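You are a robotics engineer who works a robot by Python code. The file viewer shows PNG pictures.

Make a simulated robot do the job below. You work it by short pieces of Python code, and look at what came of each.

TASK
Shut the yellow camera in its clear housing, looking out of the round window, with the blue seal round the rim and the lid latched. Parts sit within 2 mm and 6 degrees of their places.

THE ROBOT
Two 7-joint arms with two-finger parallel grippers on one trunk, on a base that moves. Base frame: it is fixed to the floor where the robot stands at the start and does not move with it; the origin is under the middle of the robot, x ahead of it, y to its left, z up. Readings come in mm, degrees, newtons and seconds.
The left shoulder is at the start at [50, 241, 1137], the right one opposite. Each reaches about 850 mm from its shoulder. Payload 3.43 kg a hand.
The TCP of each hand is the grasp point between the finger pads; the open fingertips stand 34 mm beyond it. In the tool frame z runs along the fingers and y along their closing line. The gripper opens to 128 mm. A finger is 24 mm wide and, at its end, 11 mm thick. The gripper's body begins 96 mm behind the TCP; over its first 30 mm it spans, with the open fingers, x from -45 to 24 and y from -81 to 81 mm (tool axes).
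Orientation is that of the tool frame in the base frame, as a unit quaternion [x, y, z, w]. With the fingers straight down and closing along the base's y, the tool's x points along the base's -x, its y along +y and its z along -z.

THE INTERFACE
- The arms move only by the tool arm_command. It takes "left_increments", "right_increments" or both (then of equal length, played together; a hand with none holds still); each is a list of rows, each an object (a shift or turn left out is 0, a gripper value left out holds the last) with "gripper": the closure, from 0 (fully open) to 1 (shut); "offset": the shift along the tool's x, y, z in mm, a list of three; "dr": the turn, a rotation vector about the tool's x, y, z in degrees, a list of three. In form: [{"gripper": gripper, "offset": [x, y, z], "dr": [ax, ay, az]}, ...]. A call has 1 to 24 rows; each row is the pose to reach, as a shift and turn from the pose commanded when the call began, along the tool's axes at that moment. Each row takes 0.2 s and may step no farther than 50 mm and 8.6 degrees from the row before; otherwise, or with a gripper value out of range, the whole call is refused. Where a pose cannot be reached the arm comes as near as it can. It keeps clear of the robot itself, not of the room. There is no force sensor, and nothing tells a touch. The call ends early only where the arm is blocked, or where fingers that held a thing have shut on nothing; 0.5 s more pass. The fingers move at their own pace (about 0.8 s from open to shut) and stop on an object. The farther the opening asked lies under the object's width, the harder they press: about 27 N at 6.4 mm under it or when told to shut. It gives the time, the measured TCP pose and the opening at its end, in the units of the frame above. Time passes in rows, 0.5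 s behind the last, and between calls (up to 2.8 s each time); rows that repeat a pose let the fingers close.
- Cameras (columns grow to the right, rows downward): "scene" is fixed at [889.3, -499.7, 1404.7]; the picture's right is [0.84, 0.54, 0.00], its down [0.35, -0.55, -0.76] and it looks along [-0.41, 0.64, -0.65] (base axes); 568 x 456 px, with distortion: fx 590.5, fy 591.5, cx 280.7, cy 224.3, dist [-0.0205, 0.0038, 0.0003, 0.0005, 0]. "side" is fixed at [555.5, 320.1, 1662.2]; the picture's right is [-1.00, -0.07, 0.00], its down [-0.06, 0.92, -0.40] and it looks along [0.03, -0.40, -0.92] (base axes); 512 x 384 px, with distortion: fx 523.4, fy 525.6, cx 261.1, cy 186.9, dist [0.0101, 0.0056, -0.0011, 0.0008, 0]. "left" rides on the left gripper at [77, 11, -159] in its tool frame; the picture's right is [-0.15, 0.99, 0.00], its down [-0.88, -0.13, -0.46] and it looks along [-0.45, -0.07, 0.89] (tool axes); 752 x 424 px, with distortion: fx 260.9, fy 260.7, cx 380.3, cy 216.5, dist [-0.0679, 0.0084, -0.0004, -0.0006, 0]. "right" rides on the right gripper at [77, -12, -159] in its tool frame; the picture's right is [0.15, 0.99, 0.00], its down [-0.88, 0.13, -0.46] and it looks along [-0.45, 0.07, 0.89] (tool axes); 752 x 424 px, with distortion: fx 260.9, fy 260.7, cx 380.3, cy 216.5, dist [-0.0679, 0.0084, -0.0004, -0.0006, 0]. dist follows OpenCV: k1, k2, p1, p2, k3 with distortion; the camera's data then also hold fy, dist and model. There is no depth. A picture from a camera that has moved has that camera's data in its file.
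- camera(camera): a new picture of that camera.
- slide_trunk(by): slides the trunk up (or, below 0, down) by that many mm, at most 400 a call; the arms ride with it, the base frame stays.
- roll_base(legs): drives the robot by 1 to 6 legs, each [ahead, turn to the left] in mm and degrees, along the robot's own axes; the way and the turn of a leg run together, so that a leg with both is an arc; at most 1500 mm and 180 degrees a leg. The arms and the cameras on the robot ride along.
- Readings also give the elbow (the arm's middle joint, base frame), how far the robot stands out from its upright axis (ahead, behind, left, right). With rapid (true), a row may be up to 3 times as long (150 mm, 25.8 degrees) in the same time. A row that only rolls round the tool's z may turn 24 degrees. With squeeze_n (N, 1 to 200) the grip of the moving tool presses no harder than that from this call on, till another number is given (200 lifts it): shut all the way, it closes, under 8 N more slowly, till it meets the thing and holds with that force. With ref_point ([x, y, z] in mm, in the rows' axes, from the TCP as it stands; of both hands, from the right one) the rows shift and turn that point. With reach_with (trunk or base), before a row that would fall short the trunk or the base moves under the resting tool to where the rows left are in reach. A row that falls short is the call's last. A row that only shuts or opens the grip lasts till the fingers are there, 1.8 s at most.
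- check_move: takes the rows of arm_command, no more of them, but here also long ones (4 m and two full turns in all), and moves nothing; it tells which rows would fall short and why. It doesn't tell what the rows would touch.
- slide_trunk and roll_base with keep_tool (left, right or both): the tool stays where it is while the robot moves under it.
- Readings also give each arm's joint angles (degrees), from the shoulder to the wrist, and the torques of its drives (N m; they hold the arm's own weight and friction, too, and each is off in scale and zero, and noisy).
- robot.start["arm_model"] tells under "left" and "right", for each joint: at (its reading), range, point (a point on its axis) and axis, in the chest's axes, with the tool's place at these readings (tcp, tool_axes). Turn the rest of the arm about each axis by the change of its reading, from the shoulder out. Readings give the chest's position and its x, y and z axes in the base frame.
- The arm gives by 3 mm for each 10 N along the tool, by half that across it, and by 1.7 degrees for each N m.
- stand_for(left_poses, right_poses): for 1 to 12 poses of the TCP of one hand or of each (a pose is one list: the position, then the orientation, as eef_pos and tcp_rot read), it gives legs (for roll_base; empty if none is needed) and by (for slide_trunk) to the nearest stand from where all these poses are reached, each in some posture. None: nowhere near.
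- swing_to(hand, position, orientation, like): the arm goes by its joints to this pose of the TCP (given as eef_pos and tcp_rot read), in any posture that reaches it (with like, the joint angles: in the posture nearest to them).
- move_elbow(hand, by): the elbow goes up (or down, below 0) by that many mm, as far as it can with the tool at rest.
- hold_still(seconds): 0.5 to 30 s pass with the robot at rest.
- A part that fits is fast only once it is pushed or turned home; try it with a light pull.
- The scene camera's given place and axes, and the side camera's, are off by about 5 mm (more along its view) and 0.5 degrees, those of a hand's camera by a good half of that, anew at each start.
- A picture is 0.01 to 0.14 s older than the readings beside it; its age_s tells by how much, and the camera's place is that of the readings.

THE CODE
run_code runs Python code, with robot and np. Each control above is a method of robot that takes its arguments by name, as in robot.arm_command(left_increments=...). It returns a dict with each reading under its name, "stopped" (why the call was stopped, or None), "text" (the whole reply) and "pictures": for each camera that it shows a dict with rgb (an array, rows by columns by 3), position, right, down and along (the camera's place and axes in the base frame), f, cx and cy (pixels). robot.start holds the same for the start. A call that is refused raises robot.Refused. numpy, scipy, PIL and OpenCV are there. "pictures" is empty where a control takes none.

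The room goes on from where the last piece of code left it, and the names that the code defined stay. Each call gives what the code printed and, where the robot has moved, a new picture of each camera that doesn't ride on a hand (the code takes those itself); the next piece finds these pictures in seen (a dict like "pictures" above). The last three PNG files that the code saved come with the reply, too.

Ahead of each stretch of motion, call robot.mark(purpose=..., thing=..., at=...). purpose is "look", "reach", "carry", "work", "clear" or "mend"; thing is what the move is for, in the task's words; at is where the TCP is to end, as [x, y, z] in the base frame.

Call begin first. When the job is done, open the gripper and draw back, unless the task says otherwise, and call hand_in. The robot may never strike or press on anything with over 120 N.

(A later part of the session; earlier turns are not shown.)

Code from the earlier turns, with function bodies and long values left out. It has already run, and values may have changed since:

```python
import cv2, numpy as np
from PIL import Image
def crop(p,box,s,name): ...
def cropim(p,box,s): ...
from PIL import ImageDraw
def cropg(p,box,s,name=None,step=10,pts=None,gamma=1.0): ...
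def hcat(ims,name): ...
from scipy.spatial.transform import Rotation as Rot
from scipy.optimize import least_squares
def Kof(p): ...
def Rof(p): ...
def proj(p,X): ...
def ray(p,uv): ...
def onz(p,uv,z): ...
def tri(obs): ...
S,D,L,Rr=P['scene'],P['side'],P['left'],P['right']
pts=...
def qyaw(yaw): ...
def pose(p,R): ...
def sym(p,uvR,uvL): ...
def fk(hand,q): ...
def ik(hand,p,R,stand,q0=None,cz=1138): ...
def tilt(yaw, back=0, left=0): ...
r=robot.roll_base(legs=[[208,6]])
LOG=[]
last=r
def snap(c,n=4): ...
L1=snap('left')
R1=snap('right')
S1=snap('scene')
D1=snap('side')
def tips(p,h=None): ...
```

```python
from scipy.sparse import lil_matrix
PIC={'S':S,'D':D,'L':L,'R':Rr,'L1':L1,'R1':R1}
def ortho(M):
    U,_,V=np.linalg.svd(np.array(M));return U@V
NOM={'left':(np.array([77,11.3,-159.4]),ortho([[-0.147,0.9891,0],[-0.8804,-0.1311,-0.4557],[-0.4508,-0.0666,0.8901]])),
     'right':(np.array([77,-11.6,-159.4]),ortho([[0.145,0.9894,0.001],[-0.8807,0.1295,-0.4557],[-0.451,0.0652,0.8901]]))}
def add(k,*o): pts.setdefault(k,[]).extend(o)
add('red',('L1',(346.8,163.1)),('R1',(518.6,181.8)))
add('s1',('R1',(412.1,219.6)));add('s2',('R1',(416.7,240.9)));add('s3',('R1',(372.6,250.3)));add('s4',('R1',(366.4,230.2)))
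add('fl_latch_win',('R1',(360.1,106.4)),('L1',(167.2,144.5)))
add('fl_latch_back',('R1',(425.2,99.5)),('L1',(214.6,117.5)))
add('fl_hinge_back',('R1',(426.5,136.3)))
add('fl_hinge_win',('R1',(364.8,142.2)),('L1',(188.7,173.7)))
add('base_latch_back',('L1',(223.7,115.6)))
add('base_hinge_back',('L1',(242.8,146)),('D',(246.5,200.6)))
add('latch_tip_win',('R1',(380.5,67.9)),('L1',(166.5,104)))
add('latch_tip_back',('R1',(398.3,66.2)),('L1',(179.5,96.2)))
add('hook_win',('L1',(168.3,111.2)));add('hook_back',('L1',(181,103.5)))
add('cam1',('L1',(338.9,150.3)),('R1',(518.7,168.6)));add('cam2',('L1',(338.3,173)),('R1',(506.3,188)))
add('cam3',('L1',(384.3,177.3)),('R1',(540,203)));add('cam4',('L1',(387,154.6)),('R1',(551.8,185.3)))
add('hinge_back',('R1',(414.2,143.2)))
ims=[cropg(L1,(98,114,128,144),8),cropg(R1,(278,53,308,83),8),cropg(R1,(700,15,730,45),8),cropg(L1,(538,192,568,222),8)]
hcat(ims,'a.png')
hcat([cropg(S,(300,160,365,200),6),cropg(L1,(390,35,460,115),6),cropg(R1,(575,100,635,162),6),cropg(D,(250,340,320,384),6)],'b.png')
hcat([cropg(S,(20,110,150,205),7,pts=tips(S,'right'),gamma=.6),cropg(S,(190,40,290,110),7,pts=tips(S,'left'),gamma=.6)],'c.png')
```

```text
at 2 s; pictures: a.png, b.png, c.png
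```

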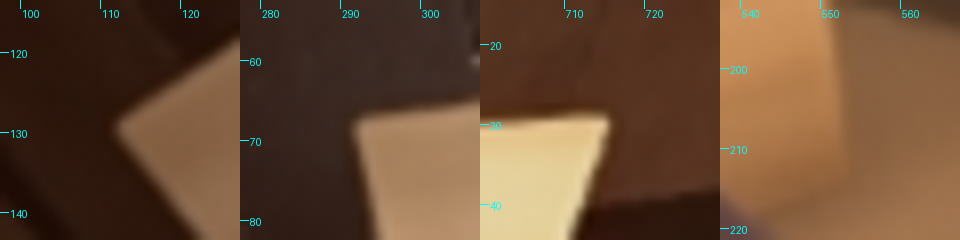

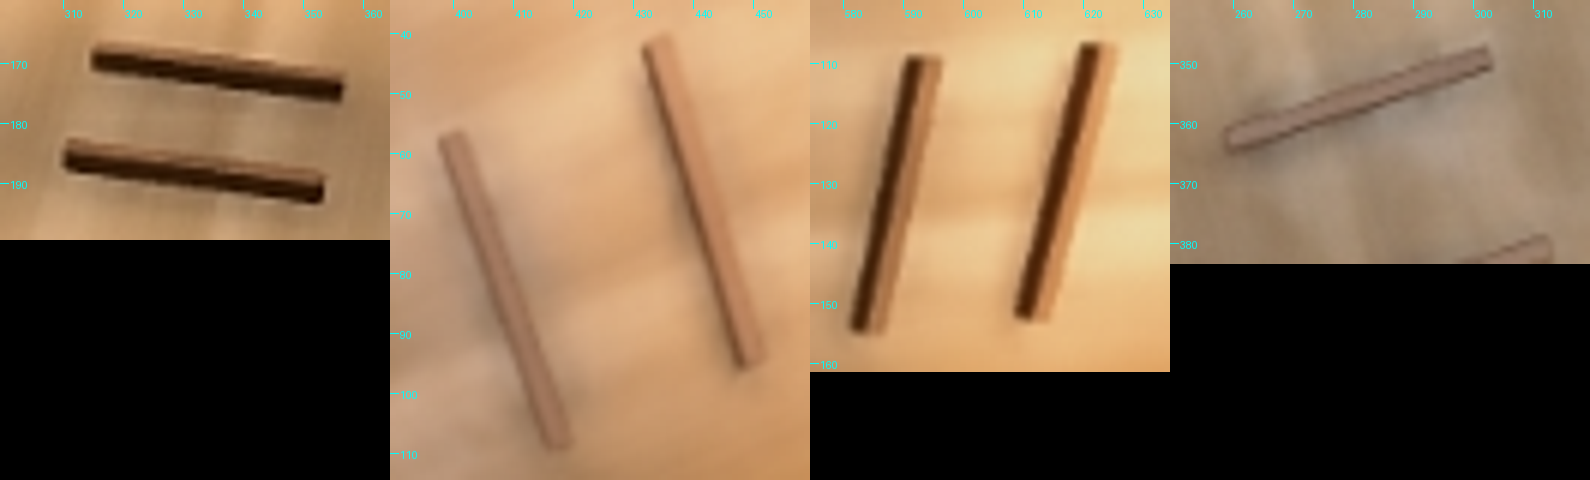

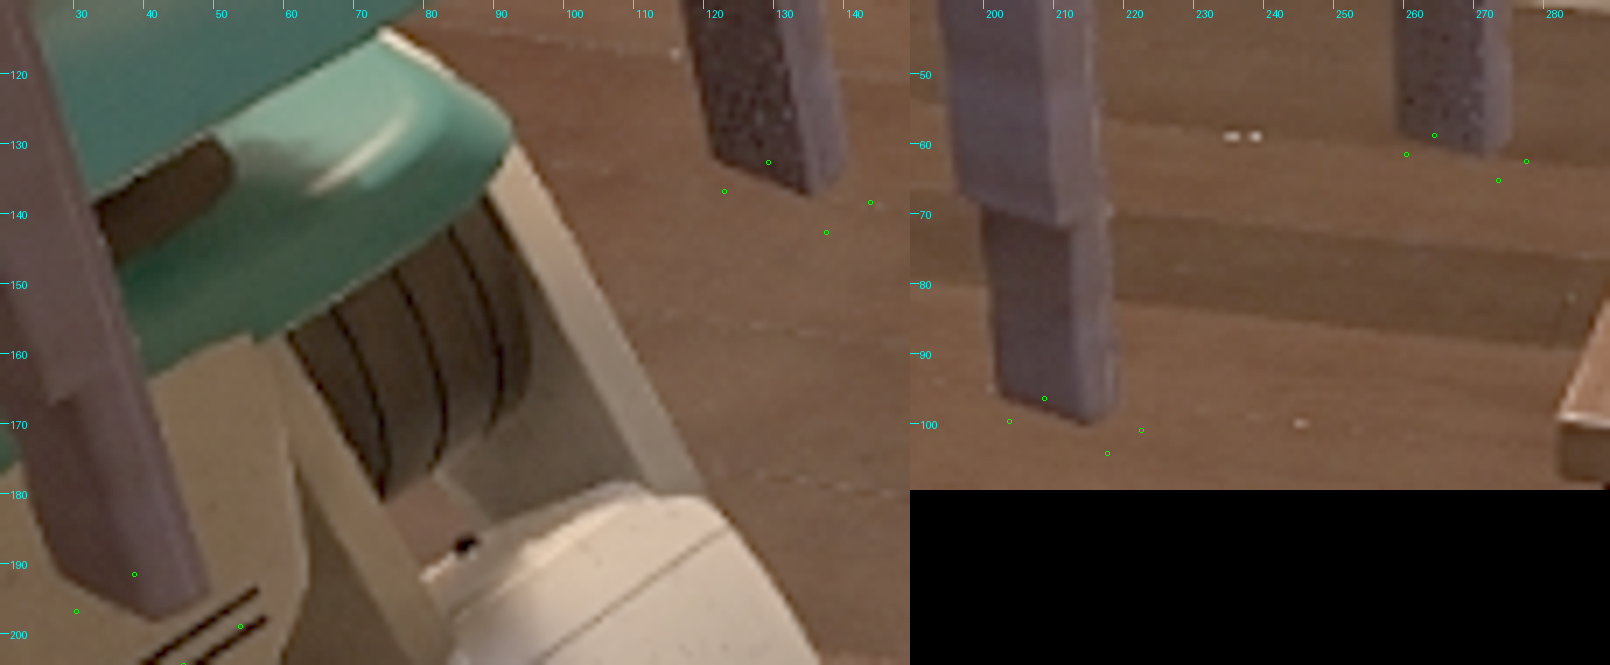

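```python
add('tabNR',('L1',(111.6,129.2)),('R1',(291.5,67.6)));add('tabNL',('R1',(716,29.2)))
add('tabFL',('L1',(553.7,214.3)),('S',(507.3,155.5)))
add('bar1a',('S',(309.6,187.8)),('L1',(397.2,57.5)),('R1',(590.8,108.5)))
add('bar1b',('S',(353,193.6)),('R1',(580.7,154.6)))
add('bar2a',('S',(314.2,171.1)),('L1',(431,42.2)),('R1',(619.8,106.4)))
add('bar2b',('S',(356,176.6)),('L1',(447.3,96.7)),('R1',(608.2,152.6)))
PIC['S1']=S1;PIC['D1']=D1
# fingertip observations: (picture, stop key of hand, side y, side x, uv)
TIP=[('L1','L1',-1,1,(299.3,194)),('L1','L1',-1,-1,(307,219)),('L1','L1',1,1,(460.5,170.7)),('L1','L1',1,-1,(461.3,198.5)),
('R1','R1',-1,1,(303.4,167.4)),('R1','R1',-1,-1,(302.7,195)),('R1','R1',1,1,(463.8,191.2)),('R1','R1',1,-1,(456.1,216.8)),
('S1','R1',1,1,(294.8,166.5)),('S1','R1',1,-1,(314,172.3)),('S1','L1',1,1,(384.3,76.2)),('S1','L1',1,-1,(399.7,79.7)),
('S','R',1,1,(120.9,132.3)),('S','R',1,-1,(135.2,137.8)),('S','L',1,1,(258.7,58.5)),('S','L',1,-1,(271.5,62.2))]
def handpose_cam(p):
    t0,M0=NOM[p['cam']];Rh=Rof(p).T@M0;return p['position']-Rh@t0,Rh
class Par:
    def __init__(s):s.v={};s.pr={}
    def add(s,k,v,sig=None,keep=True):
        v=np.atleast_1d(np.array(v,float))
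        if k not in s.v or not keep:s.v[k]=v.copy()
        if sig is not None:s.pr[k]=(v.copy(),np.broadcast_to(np.array(sig,float),v.shape).copy())
par=Par()
for c in['scene','side']:par.add('m'+c,np.zeros(6),[4,4,7,.4,.4,.4])
for c in['left','right']:par.add('m'+c,np.zeros(6),[2.5,2.5,4,.25,.25,.25]);par.add('n'+c,np.zeros(6),[.3,.3,.3,.07,.07,.07])
par.add('pad',[11.5,34],[.5,.3])
def rv(v):return cv2.Rodrigues(np.radians(np.array(v,float)))[0]
def hand(V,k):
    t,Rh=handpose_cam(PIC[k]);d=V['h'+k]+V['n'+PIC[k]['cam']];return t+Rh@d[:3],Rh@rv(d[3:])
def mount(V,c):
    t0,M0=NOM[c];m=V['m'+c];return t0+M0.T@m[:3],rv(m[3:])@M0
def camof(V,k):
    p=PIC[k];c=p['cam'];q=dict(p)
    if c in('scene','side'):
        m=V['m'+c];M=Rof(p);q['position']=p['position']+M.T@m[:3];M=rv(m[3:])@M
    else:
        t,Rh=hand(V,k);t0,M0=mount(V,c);q['position']=t+Rh@t0;M=M0@Rh.T
    q['right'],q['down'],q['along']=M;return q
def regpics():
    for k,p in PIC.items():
        if p['cam'] in('left','right'):par.add('h'+k,np.zeros(6),[.6,.6,.6,.1,.1,.1])
def base_res(V,cams):
    res=[]
    for k,p in PIC.items():
        if p['cam'] in('left','right'):
            t,Rh=hand(V,k);h=p['cam']
            res+=[(t-p['rd'][h+'_eef_pos'])/1.0,(Rot.from_quat(p['rd'][h+'_tcp_rot']).inv()*Rot.from_matrix(Rh)).as_rotvec(degrees=True)/.15]
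    for k,hk,sy,sx,uv in TIP:
        t,Rh=hand(V,hk);w=PIC[hk]['rd'][PIC[hk]['cam']+'_grip_width']/2
        res.append((proj(cams[k],t+Rh@[sx*V['pad'][0],sy*w,V['pad'][1]])[0]-uv)/.3)
    return res
def solve(fun,keys,loss='soft_l1',nfev=30):
    sz=[len(par.v[k]) for k in keys];ix=np.r_[0,np.cumsum(sz)]
    def un(x):
        V=dict(par.v);V.update({k:x[ix[i]:ix[i+1]] for i,k in enumerate(keys)});return V
    def f(x):
        V=un(x);return np.concatenate(fun(V)+[(V[k]-par.pr[k][0])/par.pr[k][1] for k in keys if k in par.pr])
    s=least_squares(f,np.concatenate([par.v[k] for k in keys]),loss=loss,f_scale=2,max_nfev=nfev,diff_step=None,x_scale='jac')
    par.v=un(s.x);cov=np.linalg.pinv(s.jac.T@s.jac);sd=np.sqrt(np.diag(cov))
    par.sd={k:sd[ix[i]:ix[i+1]] for i,k in enumerate(keys)};print('rms',np.sqrt(np.mean(s.fun**2)),len(s.fun));return s
regpics()
for k,v in pts.items():par.add('p'+k,tri([(PIC[c],uv) for c,uv in v])[0])
wt={'red':.2,'s1':.3,'s2':.3,'s3':.3,'s4':.3,'tabNL':.35,'tabNR':.35}
groups=[['tabNL','tabNR','tabFL','bar1a','bar1b','bar2a','bar2b'],['s1','s2','s3','s4'],['cam1','cam2','cam3','cam4']]
def f1(V):
    cams={k:camof(V,k) for k in PIC};res=base_res(V,cams)
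    for c in PIC:
        o=[(V['p'+k],uv,wt.get(k,.6)) for k,v in pts.items() for cc,uv in v if cc==c]
        if o:res.append(((proj(cams[c],[a[0] for a in o])-[a[1] for a in o])/np.array([a[2] for a in o])[:,None]).ravel())
    for g in groups:
        z=np.array([V['p'+k][2] for k in g]);res.append((z-z.mean())/.3)
    return res
s=solve(f1,list(par.v))
for k in par.v:print(k,par.v[k],par.sd[k])
```

```text
rms 0.4898168981197882 355
mscene [ 0.92  4.54  4.29 -0.05 -0.15  0.14] [1.35 1.25 1.48 0.09 0.1  0.09]
mside [ 0.23 -2.53 -0.22 -0.24  0.09 -0.09] [2.63 3.16 1.87 0.19 0.17 0.12]
mleft [ 0.02 -2.57 -1.45  0.06  0.03 -0.11] [0.5  0.56 0.46 0.14 0.12 0.08]
nleft [ 0.06 -0.13  0.17  0.01 -0.    0.01] [0.28 0.28 0.29 0.06 0.06 0.06]
mright [-1.45 -0.2  -1.65  0.08  0.03  0.38] [0.44 0.5  0.46 0.12 0.1  0.08]
nright [-0.01  0.1   0.02 -0.01 -0.01  0.01] [0.28 0.28 0.28 0.06 0.06 0.06]
pad [11.64 33.98] [0.08 0.3 ]
hL [-0.42 -0.19 -0.11 -0.03 -0.11  0.02] [0.44 0.43 0.43 0.07 0.09 0.07]
hR [ 0.47 -0.16 -0.23 -0.01 -0.02  0.07] [0.48 0.44 0.43 0.07 0.08 0.07]
hL1 [ 0.72 -0.31  0.97  0.06  0.09 -0.  ] [0.45 0.44 0.51 0.08 0.08 0.07]
hR1 [-0.54  0.64  0.33 -0.01  0.01 -0.06] [0.44 0.44 0.43 0.07 0.07 0.07]
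ptabNL [340.31 339.73 780.99] [0.84 1.07 0.99]
ptabNR [ 565.39 -254.94  780.96] [0.71 0.7  0.96]
pred [635.23 131.25 816.45] [0.56 0.53 0.82]
ps1 [761.68  -7.1  784.67] [0.76 0.67 1.  ]
ps2 [802.9   15.6  784.58] [0.8  0.73 1.01]
ps3 [845.35 -62.63 784.7 ] [0.87 0.72 1.02]
ps4 [804.07 -84.9  784.78] [0.81 0.68 1.01]
pfl_latch_win [ 591.66 -142.35  809.48] [0.72 0.67 1.1 ]
pfl_latch_back [559.11 -55.07 809.07] [0.7  0.7  1.22]
pfl_hinge_back [607.55 -36.68 808.3 ] [0.78 0.88 1.46]
pfl_hinge_win [ 640.36 -124.36  809.05] [0.75 0.68 1.11]
pbase_latch_win [ 591.84 -142.42  781.8 ] [0.97 1.   1.59]
pbase_latch_back [559.47 -55.4  782.33] [0.86 0.93 1.8 ]
platch_tip_win [ 535.61 -126.86  800.89] [0.7  0.65 1.12]
platch_tip_back [ 527.03 -103.56  800.25] [0.7  0.64 1.12]
phook_win [ 545.13 -122.18  808.4 ] [0.81 0.79 1.17]
phook_back [536.82 -99.69 806.9 ] [0.79 0.77 1.18]
plid_top_back [640.64 -25.84 864.11] [0.85 0.93 1.28]
plid_top_win [ 672.95 -111.68  863.2 ] [0.87 0.92 1.31]
phinge_back [620.6  -52.32 817.14] [0.74 0.73 1.25]
plpiv_back [563.38 -85.99 793.62] [0.85 0.85 1.35]
pcam1 [615.92 121.45 814.7 ] [0.7  0.69 0.93]
pcam2 [650.74 116.7  814.66] [0.72 0.7  0.93]
pcam3 [660.11 186.64 814.64] [0.75 0.77 0.94]
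pcam4 [625.79 191.1  814.63] [0.74 0.75 0.93]
pbase_hinge_back [607.33 -37.34 782.97] [1.43 4.25 8.77]
ptabFL [755.39 495.41 781.03] [1.27 1.89 1.  ]
pbar1a [497.42 211.17 781.07] [0.79 0.92 1.  ]
pbar1b [567.79 237.49 781.04] [0.92 1.3  1.  ]
pbar2a [480.01 257.65 781.08] [0.83 1.   1.  ]
pbar2b [550.64 283.79 781.1 ] [0.85 1.09 1.  ]
at 2 s; pictures: none, as the robot has not moved
```

```python
def frame(x,y,yaw,z=0):
    c,s=np.cos(np.radians(yaw)),np.sin(np.radians(yaw));M=np.array([[c,-s,0],[s,c,0],[0,0,1]])
    return lambda P_:np.array(P_,float)@M.T+[x,y,z]
def rect(a,b,z,a0=0,b0=0):return [[a0-a,b0-b,z],[a0+a,b0-b,z],[a0+a,b0+b,z],[a0-a,b0+b,z],[a0-a,b0-b,z]]
def boxl(a,b,z0,z1,a0=0,b0=0):
    return [rect(a,b,z0,a0,b0),rect(a,b,z1,a0,b0)]+[[[a0+i*a,b0+j*b,z0],[a0+i*a,b0+j*b,z1]] for i in(-1,1) for j in(-1,1)]
def over(k,lines,s=8,pad=8,gamma=.7,box=None,draw=True):
    p=camof(par.v,k) if isinstance(k,str) else k
    uv=np.vstack([proj(p,l) for l in lines])
    if box is None:box=(int(uv[:,0].min()-pad),int(uv[:,1].min()-pad),int(uv[:,0].max()+pad),int(uv[:,1].max()+pad))
    im=cropg(p,box,s,gamma=gamma);d=ImageDraw.Draw(im)
    if draw:
      for l in lines:
        l=np.array(l,float);l=np.vstack([np.linspace(l[i],l[i+1],6) for i in range(len(l)-1)])
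        q=(proj(p,l)-box[:2]+.5)*s;d.line([tuple(v) for v in q],fill=(0,255,0))
    return im
cc=np.mean([par.v['pcam%d'%i] for i in range(1,5)],0);dv=par.v['pcam3']+par.v['pcam4']-par.v['pcam1']-par.v['pcam2'];cyaw=np.degrees(np.arctan2(dv[1],dv[0]))-90;print(cc,cyaw)
F=frame(cc[0],cc[1],cyaw,781)
th=np.linspace(0,2*np.pi,25)
ls=[F(l) for l in boxl(17.5,35.3,0,34)]+[F(np.c_[9*np.cos(th),0*th-41,17+9*np.sin(th)])]
hcat([over(k,ls,9) for k in['S','R1','L']],'a.png')
hc=np.mean([par.v['pfl_'+k] for k in['latch_win','latch_back','hinge_back','hinge_win']],0);print(hc)
H=frame(hc[0],hc[1],20.5,781)
ls=[H(l) for l in [rect(26,46.6,28),rect(26,46.6,0),rect(21.2,42,32),rect(18.7,39.5,32)]]
hcat([over(k,ls,10) for k in['S','D']],'b.png');hcat([over(k,ls,9) for k in['L1','R1']],'c.png')
```

```text
[638.14 153.97 814.66] -7.850091675129974
[599.67 -89.61 808.98]
at 2 s; pictures: a.png, b.png, c.png
```

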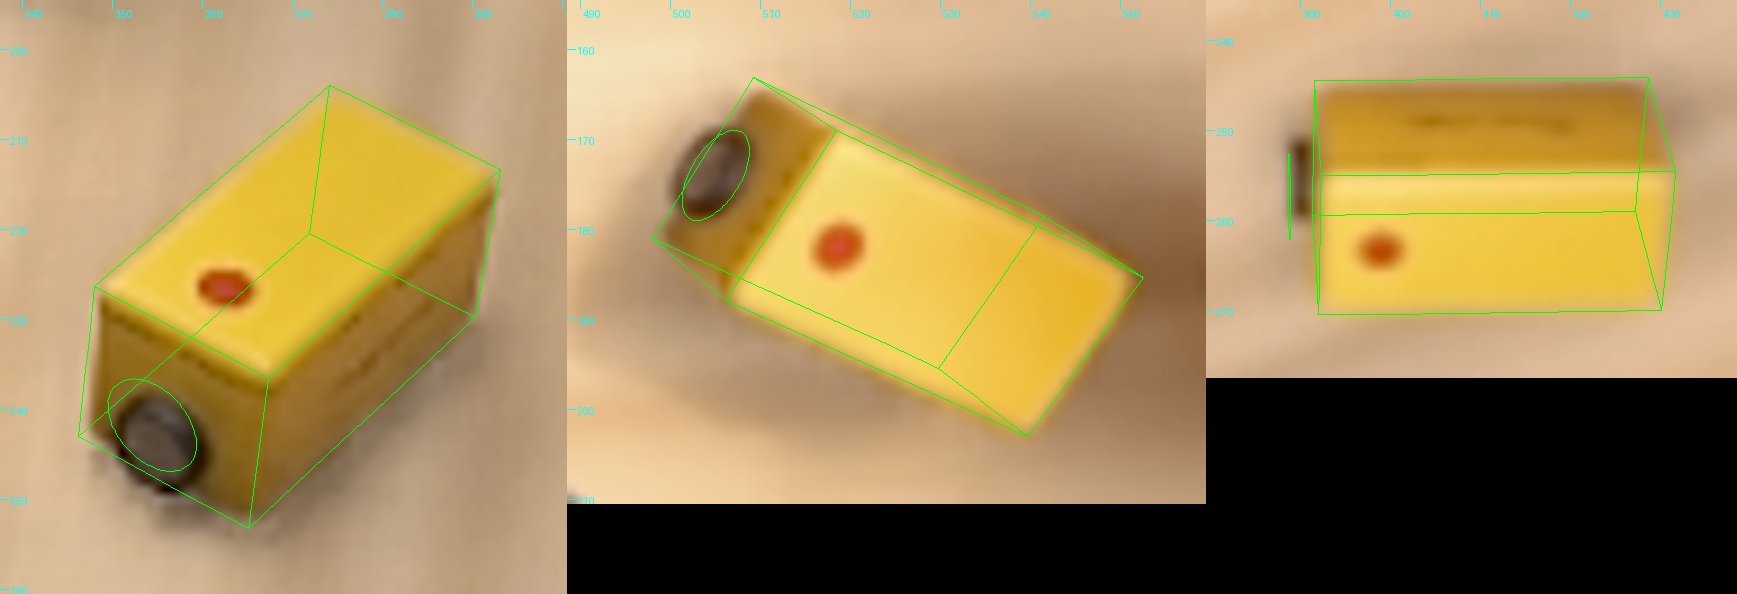

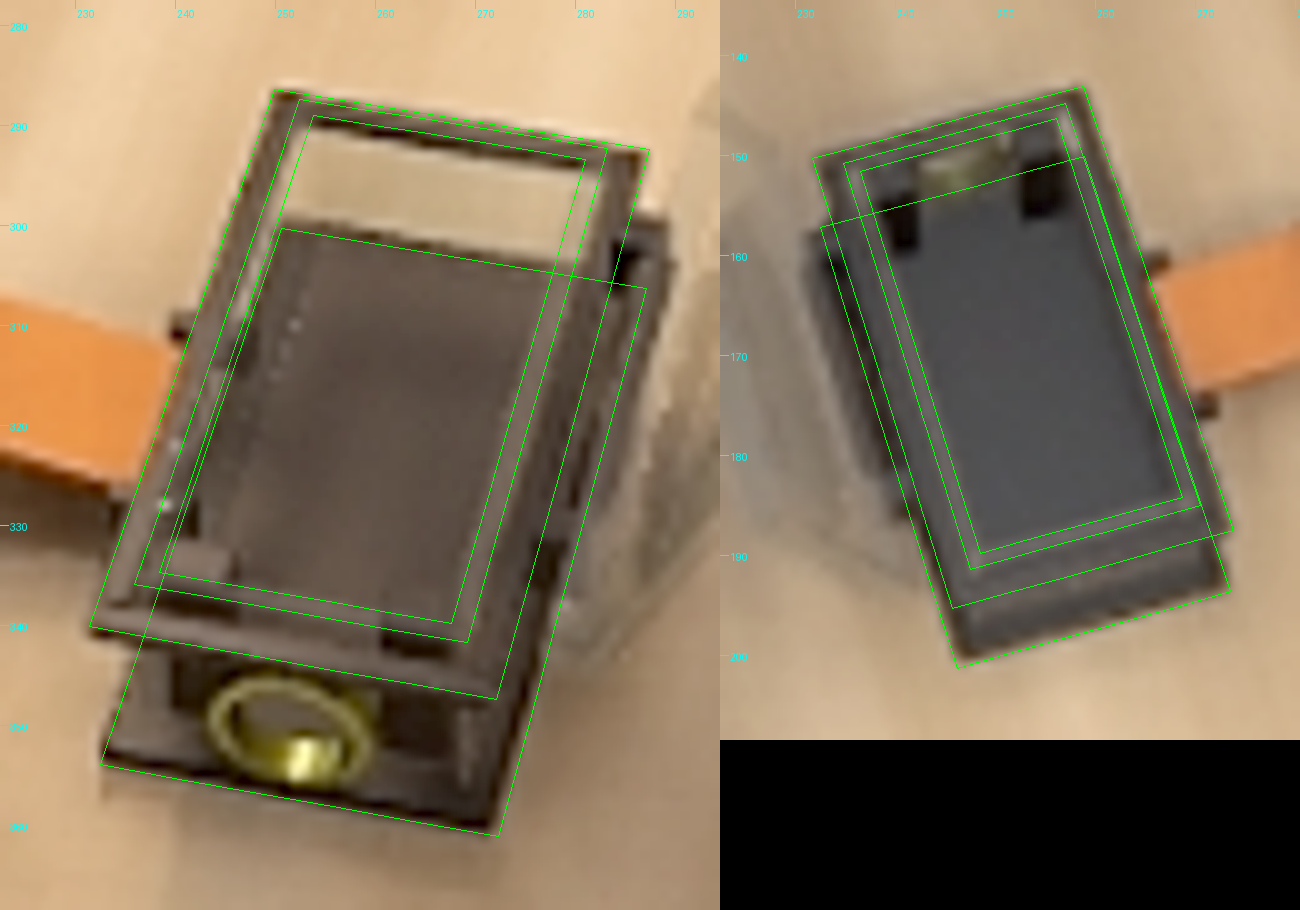

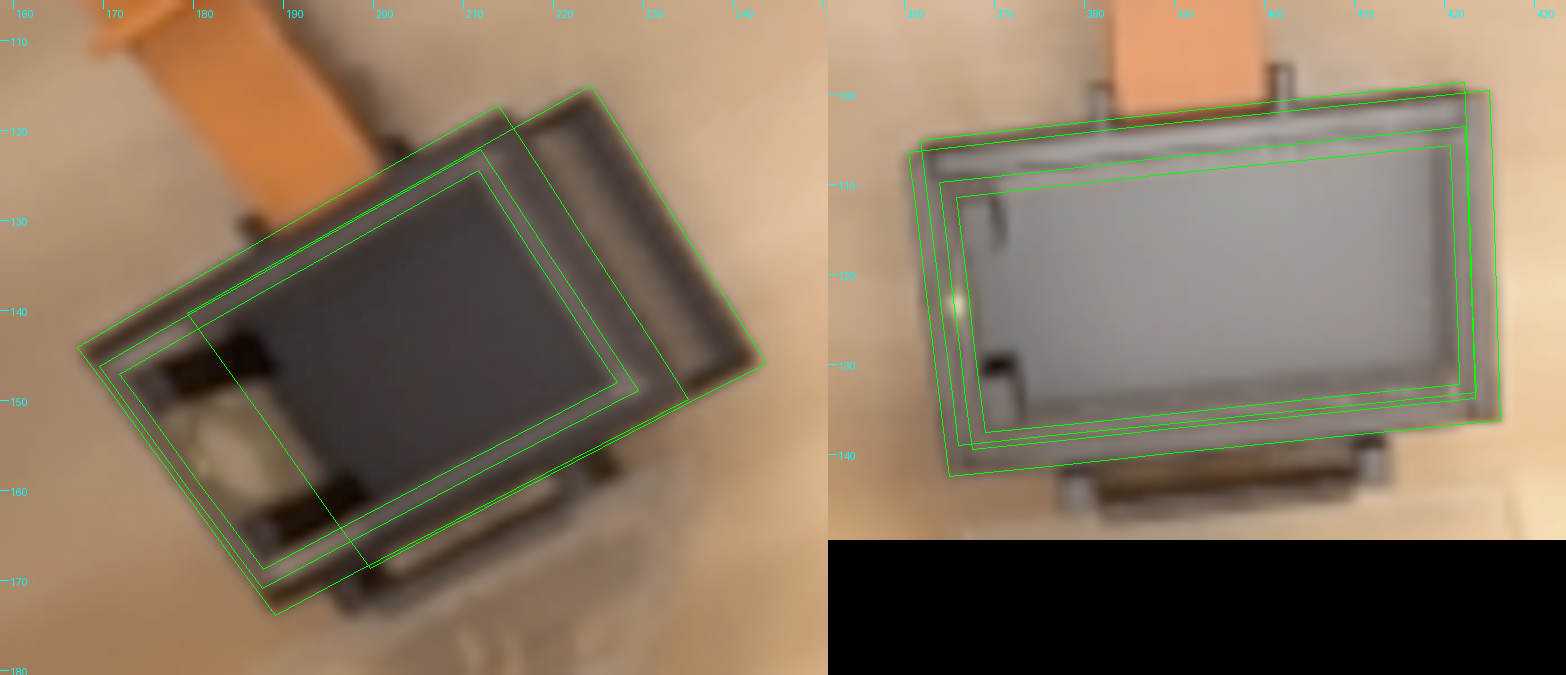

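```python
from scipy.interpolate import CubicSpline, PchipInterpolator
from scipy.spatial.transform import Slerp
CUR={}
for h,k in[('left','L1'),('right','R1')]:
    t,Rh=hand(par.v,k);CUR[h]=[t,Rot.from_matrix(Rh),128.]
def gv(w):return float(np.clip(1-w/128.,0,1))
def ease(n):
    t=np.arange(1,n+1)/n;return 0.7*(3*t**2-2*t**3)+0.3*t
def path(h,p,R=None,n=6,w=None,via=None,wspan=(0,1)):
    p0,R0,w0=CUR[h];p=np.array(p,float);R=R0 if R is None else R;s=ease(n)
    cp=np.array([p0]+[np.array(v,float) for v in (via or [])]+[p])
    from math import comb
    m=len(cp)-1;tt=np.linspace(0,1,400);B=sum(comb(m,i)*(tt**i*(1-tt)**(m-i))[:,None]*cp[i] for i in range(m+1))
    Ls=np.r_[0,np.cumsum(np.linalg.norm(np.diff(B,axis=0),axis=1)+1e-9)];Ls/=Ls[-1]
    d=(R0.inv()*R).as_rotvec();out=[]
    for si in s:
        wi=None if w is None else w0+(w-w0)*np.clip((si-wspan[0])/(wspan[1]-wspan[0]),0,1)
        out.append((np.array([np.interp(si,Ls,B[:,j]) for j in range(3)]),R0*Rot.from_rotvec(d*si),wi))
    return out
def rows(h,ps):
    p0,R0,w0=CUR[h];o=[]
    for p,R,w in ps:
        d={'offset':[float(v) for v in R0.inv().apply(p-p0)],'dr':[float(v) for v in (R0.inv()*R).as_rotvec(degrees=True)]}
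        if w is not None:d['gripper']=gv(w)
        o.append(d)
    return o
def go(left=None,right=None,check=False,**kw):
    global last
    a={h+'_increments':rows(h,ps) for h,ps in[('left',left),('right',right)] if ps}
    if check:
        r=robot.check_move(**a);print(r['text']);return r
    r=robot.arm_command(**a,**kw);last=r
    print('stopped:',r['stopped'],'t',r['time'],'chest',r['chest position'])
    for h,ps in[('left',left),('right',right)]:
        if ps:
            ws=[w for _,_,w in ps if w is not None]
            CUR[h]=[ps[-1][0].copy(),ps[-1][1],ws[-1] if ws else CUR[h][2]]
            print(h,'aim',CUR[h][0],'read',r[h+'_eef_pos'],'rot err',(Rot.from_quat(r[h+'_tcp_rot'])*CUR[h][1].inv()).as_rotvec(degrees=True),'w',r[h+'_grip_width'],'\n  q',r[h+'_joint angles'],'tau',r[h+'_joint torques'])
    if r['stopped']:print(r['text'])
    return r
sc=np.mean([par.v['ps%d'%i] for i in range(1,5)],0);dv=par.v['ps1']+par.v['ps2']-par.v['ps3']-par.v['ps4'];syaw=np.degrees(np.arctan2(dv[1],dv[0]))-90;print(sc,syaw)
pl=path('left',[cc[0],cc[1],872],qyaw(cyaw),9,92);pr=path('right',[sc[0],sc[1],862],qyaw(syaw),9,112,via=[[790,-40,1020]])
go(pl,pr,check=True)
```

```text
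[803.5  -34.76 784.68] 28.533413076513455
every row is in reach
at 2 s; pictures: scene, side
```

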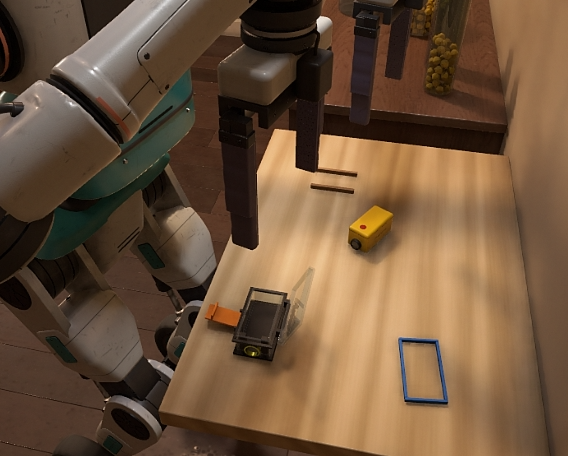

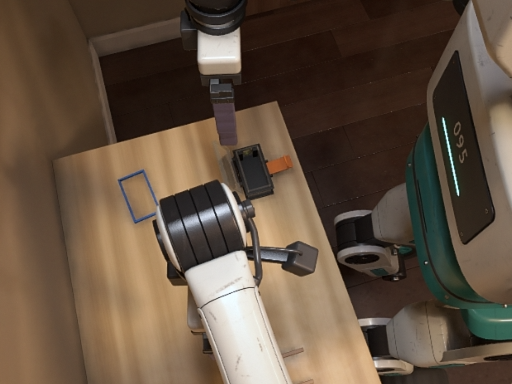

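```python
robot.mark(purpose='reach',thing='yellow camera',at=[638,154,872])
go(pl,pr)
def shots(n):
    for c,k in[('left','L'),('right','R'),('scene','S'),('side','D')]:ALL[k+str(n)]=snap(c)
    Image.fromarray(np.vstack([ALL['L%s'%n]['rgb'],ALL['R%s'%n]['rgb']])).save('h.png')
    for h,k in[('left','L'),('right','R')]:
        t,Rh=handpose_cam(ALL[k+str(n)]);print(h,'by cam',t,(Rot.from_matrix(Rh)*CUR[h][1].inv()).as_rotvec(degrees=True))
def use(*ks):
    for k in ks:PIC[k]=ALL[k]
    regpics()
ALL={};shots(2);use('L2','R2','S2')
F=frame(cc[0],cc[1],cyaw,781);G=frame(sc[0],sc[1],syaw,781)
hcat([over('L2',[F(l) for l in boxl(17.5,35.3,0,34)],6,pad=35),over('R2',[G(rect(23.5,44.5,3.7))],6,pad=30)],'a.png')
```

```text
stopped: None t 4.4 chest [206.8, 10.6, 1136.8]
left aim [638.14 153.97 872.  ] read [638.6, 153.2, 871.3] rot err [-0.02 -0.23 -0.06] w 91.0 
  q [88.6, 29.2, -93.7, 100.8, -92.1, 85.8, -122.2] tau [8.86, -1.07, 4.94, 0.65, 0.12, 0.07, 0.03]
right aim [803.5  -34.76 862.  ] read [803.5, -35.6, 860.7] rot err [-0.33 -0.08 -0.29] w 112.9 
  q [86.0, 13.7, -90.4, 56.3, -92.6, 86.8, -159.9] tau [16.86, -0.76, 5.59, 1.1, 0.0, -0.03, -0.05]
left by cam [640.15 154.65 871.3 ] [-0.08 -0.13 -0.08]
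right by cam [804.5  -34.71 861.34] [ 0.03 -0.02 -0.06]
at 4 s; pictures: scene, side, h.png, a.png
```

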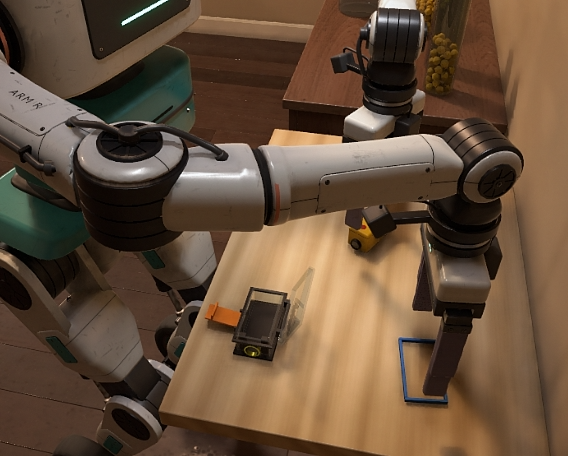

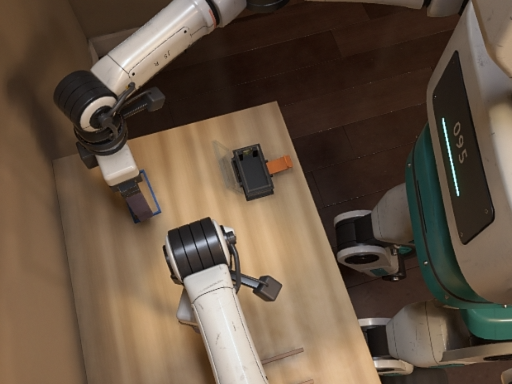

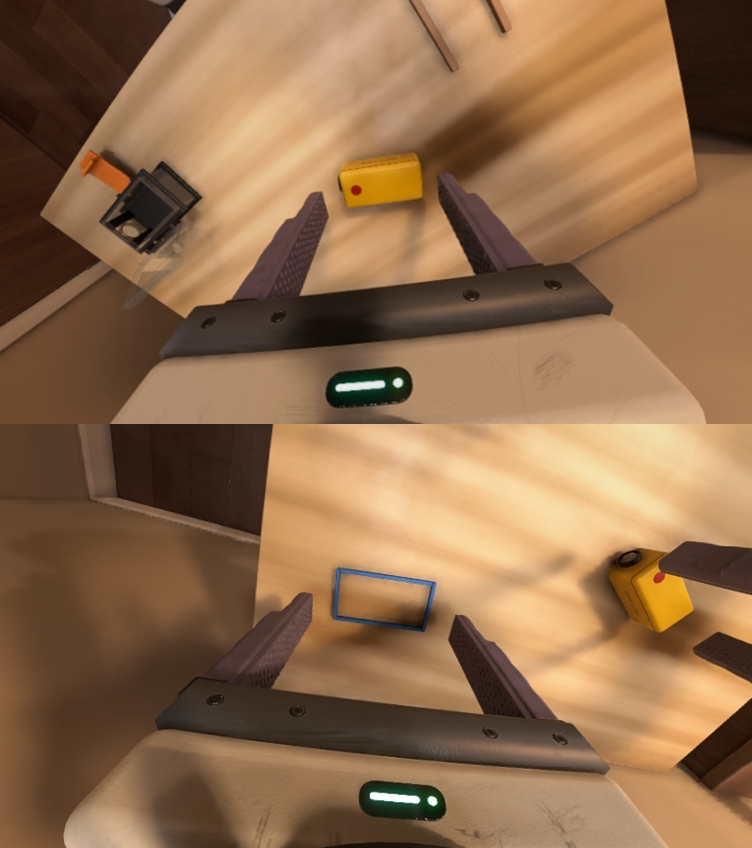

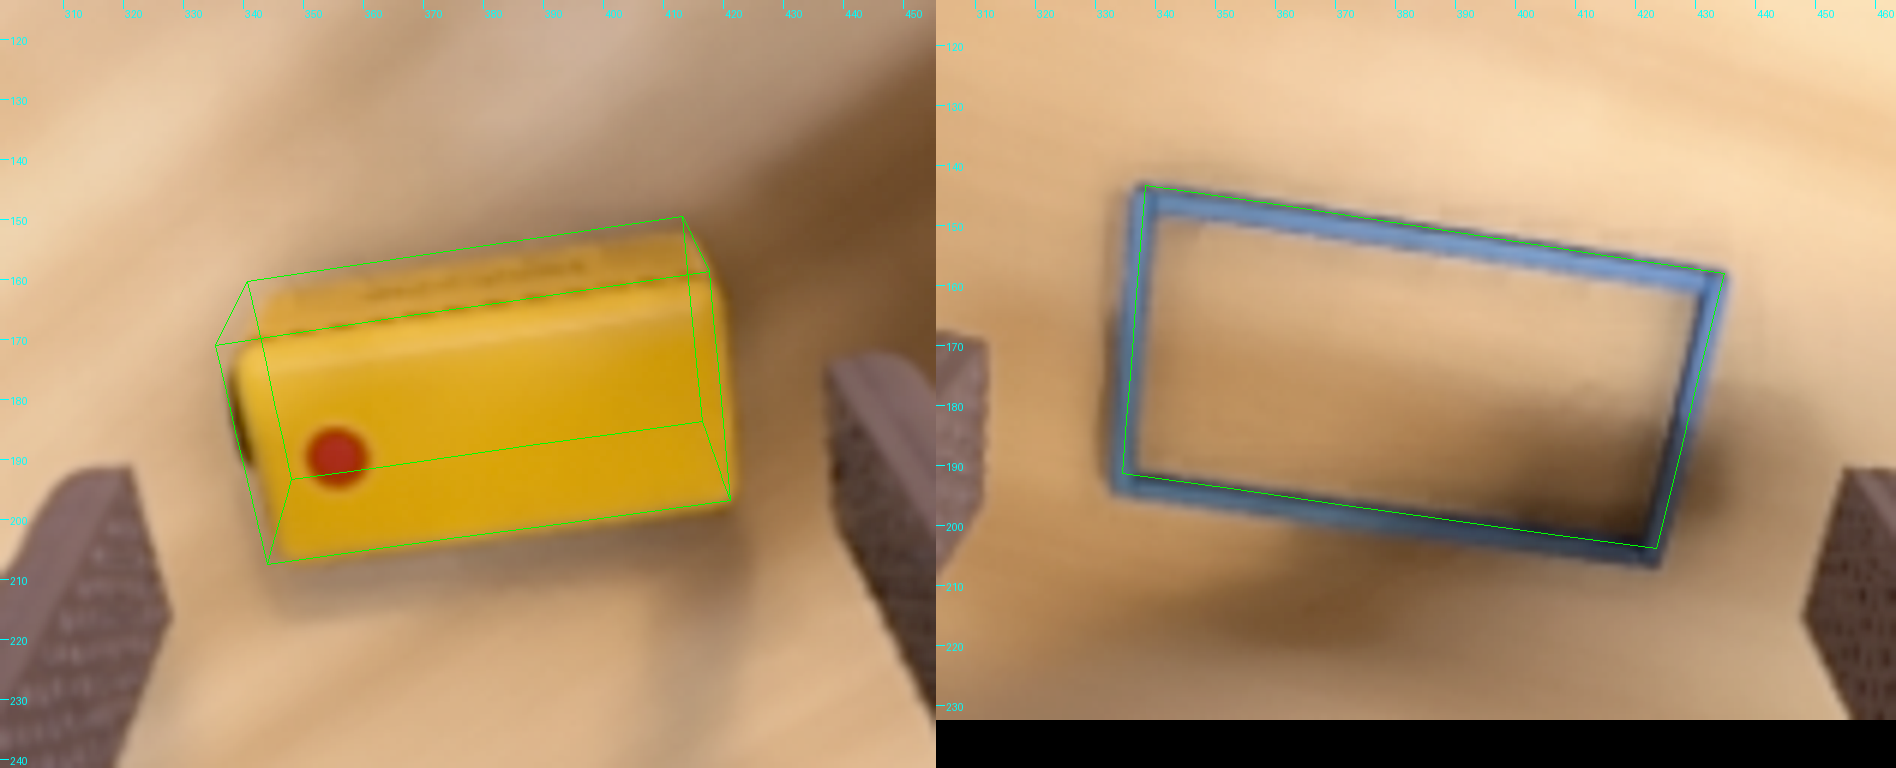

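```python
L2,R2,S2=ALL['L2'],ALL['R2'],ALL['S2']
cropg(L2,(70,140,215,315),7,'a.png',gamma=.7)
cropg(R2,(595,105,752,265),7,'b.png',gamma=.7)
hcat([cropg(L2,(28,198,58,228),8),cropg(L2,(682,172,712,202),8),cropg(L2,(440,55,470,85),8),cropg(L2,(490,15,520,45),8),cropg(L2,(305,185,345,225),8),cropg(L2,(425,165,465,205),8)],'c.png')
```

```text
at 4 s; pictures: a.png, b.png, c.png
```

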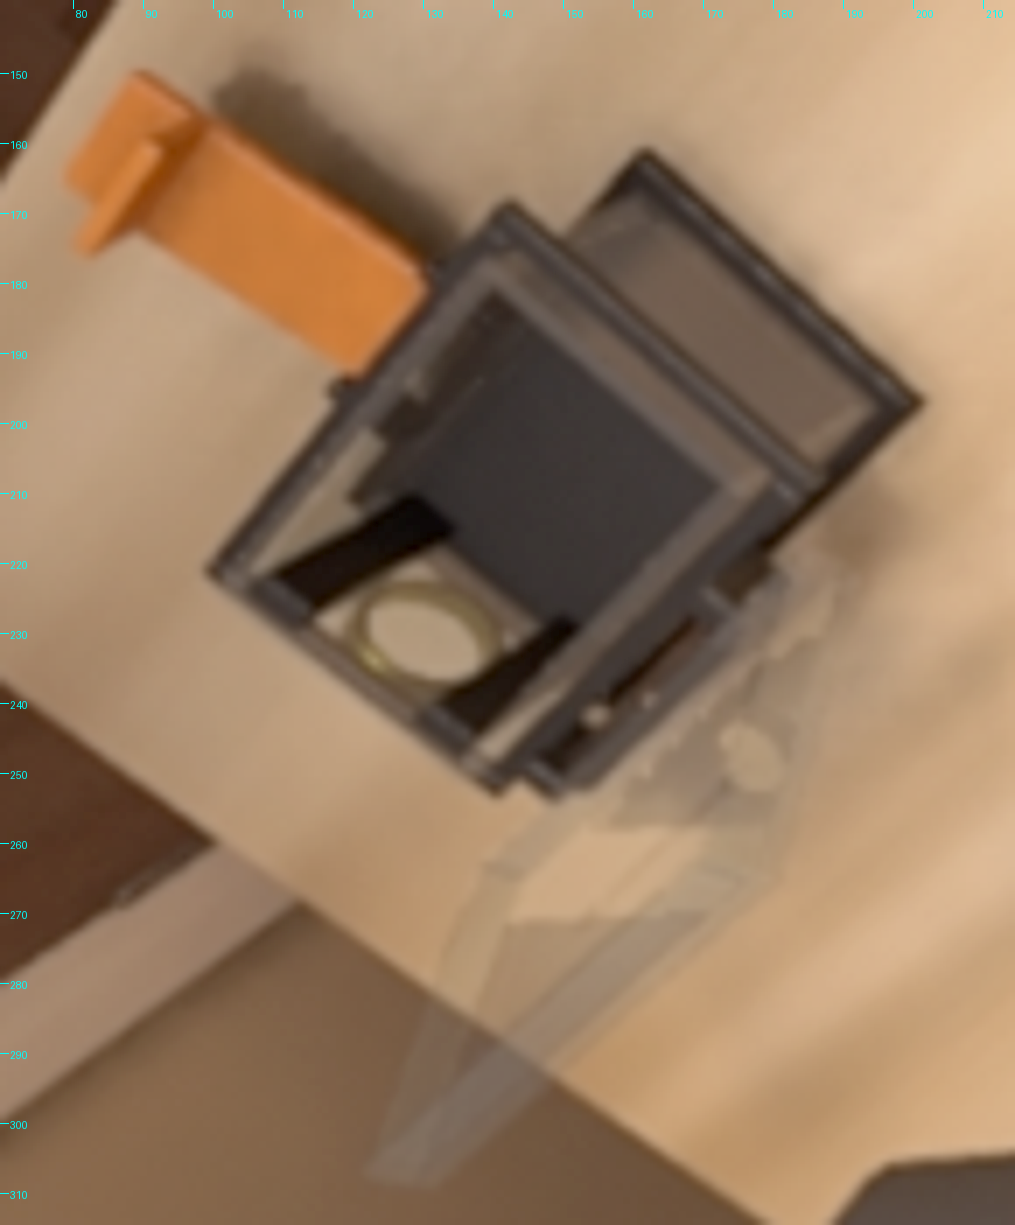

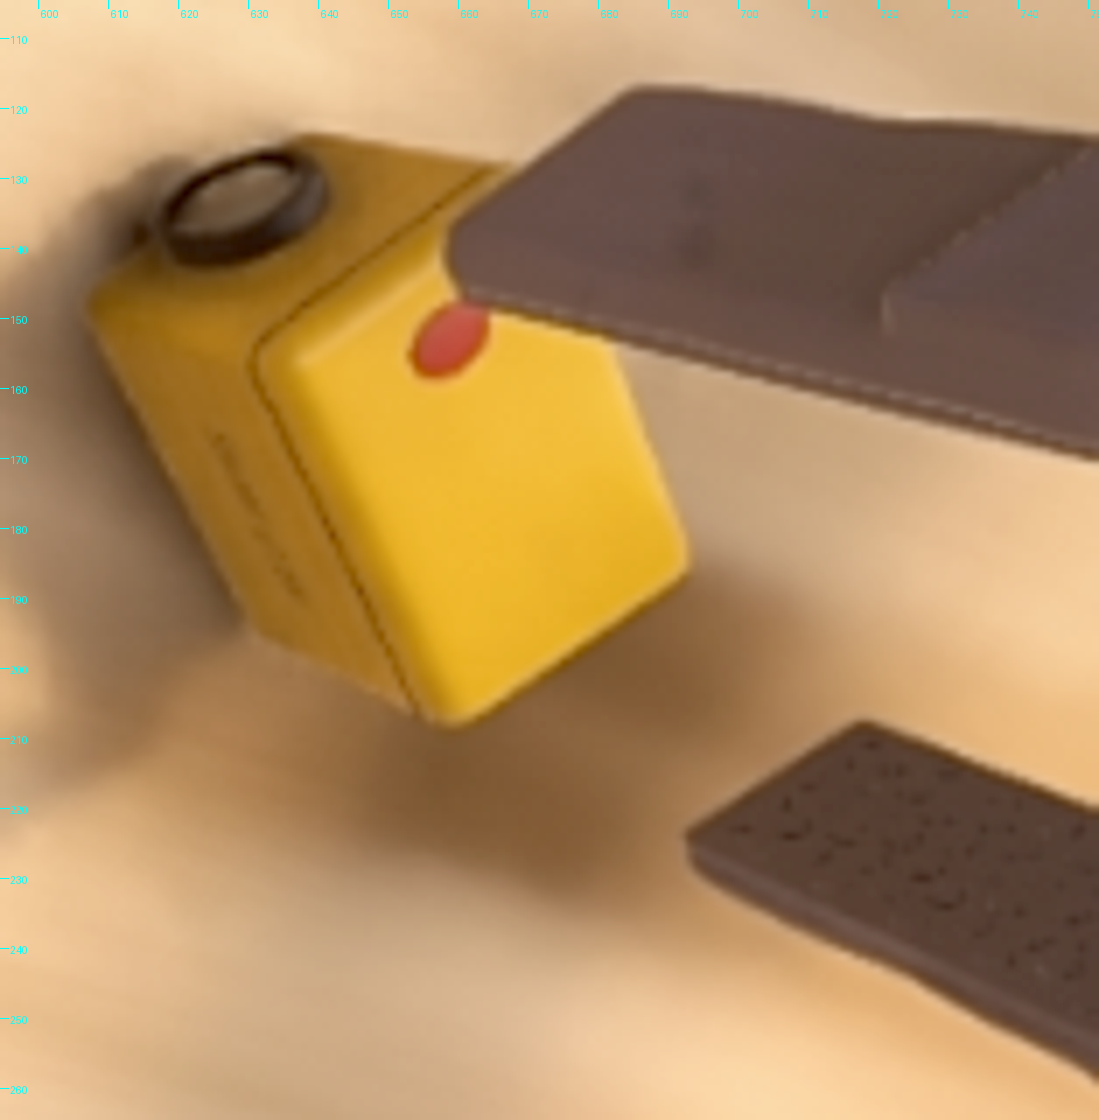

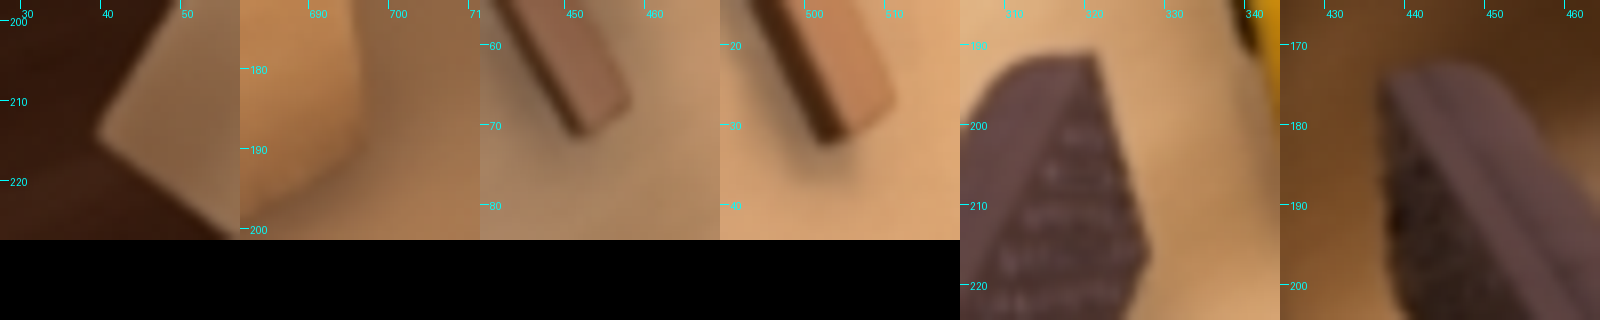

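```python
add('tabNR',('L2',(38.8,214.2)));add('tabFL',('L2',(697.5,189.5)))
add('bar1b',('L2',(451.2,72.3)));add('bar2b',('L2',(502,33.3)))
add('red',('L2',(355.6,189.7)),('R2',(658.7,153)))
add('fl_latch_win',('L2',(98.6,221.2)));add('fl_hinge_win',('L2',(140,253.8)))
add('base_latch_back',('L2',(161.8,160.2)));add('base_hinge_back',('L2',(202,197)))
add('latch_tip_win',('L2',(78.3,165)));add('latch_tip_back',('L2',(89,149.3)))
add('hook_win',('L2',(81,175.5)));add('hook_back',('L2',(91,159.8)))
add('s4',('R2',(337.5,145.5)));add('s1',('R2',(433.7,160)));add('s2',('R2',(422.8,205.8)));add('s3',('R2',(333.8,193.5)))
TIP+=[('L2','L2',-1,1,(321.6,190.4)),('L2','L2',-1,-1,(328.7,216.7)),('L2','L2',1,1,(436.4,173)),
('R2','L2',1,1,(717.5,206.8)),('R2','L2',1,-1,(692,223.7))]
CMD={'L1':None}
L2['cmd']=(CUR['left'][0].copy(),CUR['left'][1],'cl');R2['cmd']=(CUR['right'][0].copy(),CUR['right'][1],'cr')
t,Rh=hand(par.v,'L1');L1['cmd']=(t,Rot.from_matrix(Rh),'cl');t,Rh=hand(par.v,'R1');R1['cmd']=(t,Rot.from_matrix(Rh),'cr')
for k in['cl','cr']:par.add(k,np.zeros(6),[2,2,2,.3,.3,.3])
def regpics():
    for k,p in PIC.items():
        if p['cam'] in('left','right'):
            par.add('h'+k,np.zeros(6),[.9,.9,.9,.15,.15,.15]);par.add('w'+k,p['rd'][p['cam']+'_grip_width'],.15)
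regpics()
def base_res(V,cams):
    res=[];HH={}
    for k,p in PIC.items():
        if p['cam'] in('left','right'):
            t,Rh=HH[k]=hand(V,k);h=p['cam']
            if 'Rrd' not in p:p['Rrd']=Rot.from_quat(p['rd'][h+'_tcp_rot']).as_matrix()
            res+=[(t-p['rd'][h+'_eef_pos'])/.9,np.degrees(cv2.Rodrigues(p['Rrd'].T@Rh)[0].ravel())/.15 if 0 else smallrot(p['Rrd'].T@Rh)/.15]
            if p.get('cmd'):
                tc,Rc,ck=p['cmd'];res+=[(t-tc-V[ck][:3])/.45,(smallrot(Rc.as_matrix().T@Rh)-V[ck][3:])/.1]
    for k,hk,sy,sx,uv in TIP:
        t,Rh=HH[hk];w=V['w'+hk][0]/2
        res.append((proj(cams[k],t+Rh@[sx*V['pad'][0],sy*w,V['pad'][1]])[0]-uv)/.3)
    return res
def smallrot(M):return np.degrees([M[2,1]-M[1,2],M[0,2]-M[2,0],M[1,0]-M[0,1]])/2
s=solve(f1,list(par.v),nfev=12)
for k in par.v:print(k,par.v[k],par.sd[k])
```

```text
rms 0.5255776942931748 467
mscene [ 0.96  4.15  2.73  0.03 -0.17  0.2 ] [1.28 1.17 1.16 0.08 0.09 0.07]
mside [ 1.12 -3.35 -1.22 -0.17  0.18 -0.11] [2.6  3.19 1.71 0.19 0.16 0.11]
mleft [-0.09 -2.41 -1.72  0.04  0.   -0.16] [0.39 0.48 0.43 0.12 0.1  0.07]
nleft [ 0.08 -0.16  0.1   0.01 -0.01 -0.  ] [0.28 0.29 0.28 0.06 0.06 0.06]
mright [-1.58 -0.39 -1.74  0.12 -0.01  0.37] [0.41 0.45 0.47 0.11 0.09 0.07]
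nright [0.06 0.06 0.09 0.01 0.   0.03] [0.28 0.28 0.28 0.06 0.06 0.06]
pad [11.69 33.99] [0.07 0.3 ]
hL [-0.58 -0.24  0.4  -0.05 -0.13  0.01] [0.49 0.5  0.48 0.09 0.1  0.08]
hR [ 0.6  -0.29  0.21 -0.01 -0.03  0.09] [0.54 0.49 0.48 0.08 0.09 0.08]
hL1 [ 0.32 -0.24  1.44  0.06  0.06 -0.02] [0.43 0.45 0.46 0.08 0.09 0.08]
hR1 [-0.91  0.65  0.54  0.02 -0.02 -0.06] [0.44 0.43 0.42 0.08 0.08 0.08]
ptabNL [340.42 340.7  779.52] [0.7  0.91 0.79]
ptabNR [ 565.79 -255.36  779.44] [0.56 0.58 0.75]
pred [635.81 131.48 815.67] [0.38 0.38 0.56]
ps1 [762.66  -6.86 783.99] [0.48 0.48 0.8 ]
ps2 [804.05  15.91 783.92] [0.52 0.52 0.8 ]
ps3 [846.68 -62.59 784.07] [0.59 0.51 0.8 ]
ps4 [805.2  -85.07 784.12] [0.54 0.48 0.8 ]
pfl_latch_win [ 592.35 -142.47  808.  ] [0.56 0.61 0.84]
pfl_latch_back [559.58 -55.09 808.05] [0.6  0.65 1.13]
pfl_hinge_back [608.12 -36.62 807.24] [0.69 0.84 1.38]
pfl_hinge_win [ 640.76 -124.58  808.18] [0.58 0.59 0.85]
pbase_latch_win [ 592.35 -142.61  780.57] [0.88 0.95 1.51]
pbase_latch_back [559.97 -55.48 780.55] [0.59 0.88 1.28]
platch_tip_win [ 536.12 -126.98  799.4 ] [0.55 0.59 0.83]
platch_tip_back [ 527.49 -103.68  799.06] [0.54 0.58 0.83]
phook_win [ 545.96 -122.35  807.15] [0.6  0.75 0.89]
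phook_back [ 537.28 -100.01  806.47] [0.57 0.72 0.89]
plid_top_back [641.25 -25.86 863.43] [0.77 0.88 1.22]
plid_top_win [ 673.64 -111.82  862.53] [0.78 0.86 1.24]
phinge_back [621.19 -52.33 816.17] [0.64 0.67 1.15]
plpiv_back [563.87 -86.1  792.48] [0.77 0.81 1.26]
pcam1 [616.51 121.68 813.9 ] [0.59 0.61 0.78]
pcam2 [651.39 116.93 813.86] [0.6  0.61 0.78]
pcam3 [660.8  187.   813.84] [0.62 0.66 0.79]
pcam4 [626.41 191.45 813.83] [0.63 0.65 0.79]
pbase_hinge_back [608.37 -38.88 778.58] [0.76 1.98 2.89]
ptabFL [756.05 496.37 779.52] [1.01 1.47 0.8 ]
pbar1a [497.75 211.75 779.61] [0.69 0.83 0.8 ]
pbar1b [568.56 238.13 779.59] [0.6  0.71 0.8 ]
pbar2a [480.3  258.35 779.61] [0.72 0.88 0.8 ]
pbar2b [550.87 284.62 779.63] [0.61 0.76 0.8 ]
hL2 [ 1.16 -1.05 -0.7   0.02  0.   -0.  ] [0.42 0.44 0.46 0.08 0.09 0.07]
hR2 [0.88 0.19 0.05 0.04 0.07 0.1 ] [0.46 0.45 0.46 0.09 0.09 0.08]
cl [ 0.48 -0.13 -0.24  0.04 -0.09  0.03] [0.46 0.49 0.49 0.1  0.1  0.09]
cr [ 0.17 -0.09 -0.52  0.04  0.01  0.09] [0.48 0.48 0.49 0.1  0.1  0.1 ]
wL [128.19] [0.15]
wR [128.1] [0.15]
wL1 [128.33] [0.16]
wR1 [128.14] [0.14]
wL2 [91.06] [0.14]
wR2 [112.9] [0.15]
at 4 s; pictures: none, as the robot has not moved
```

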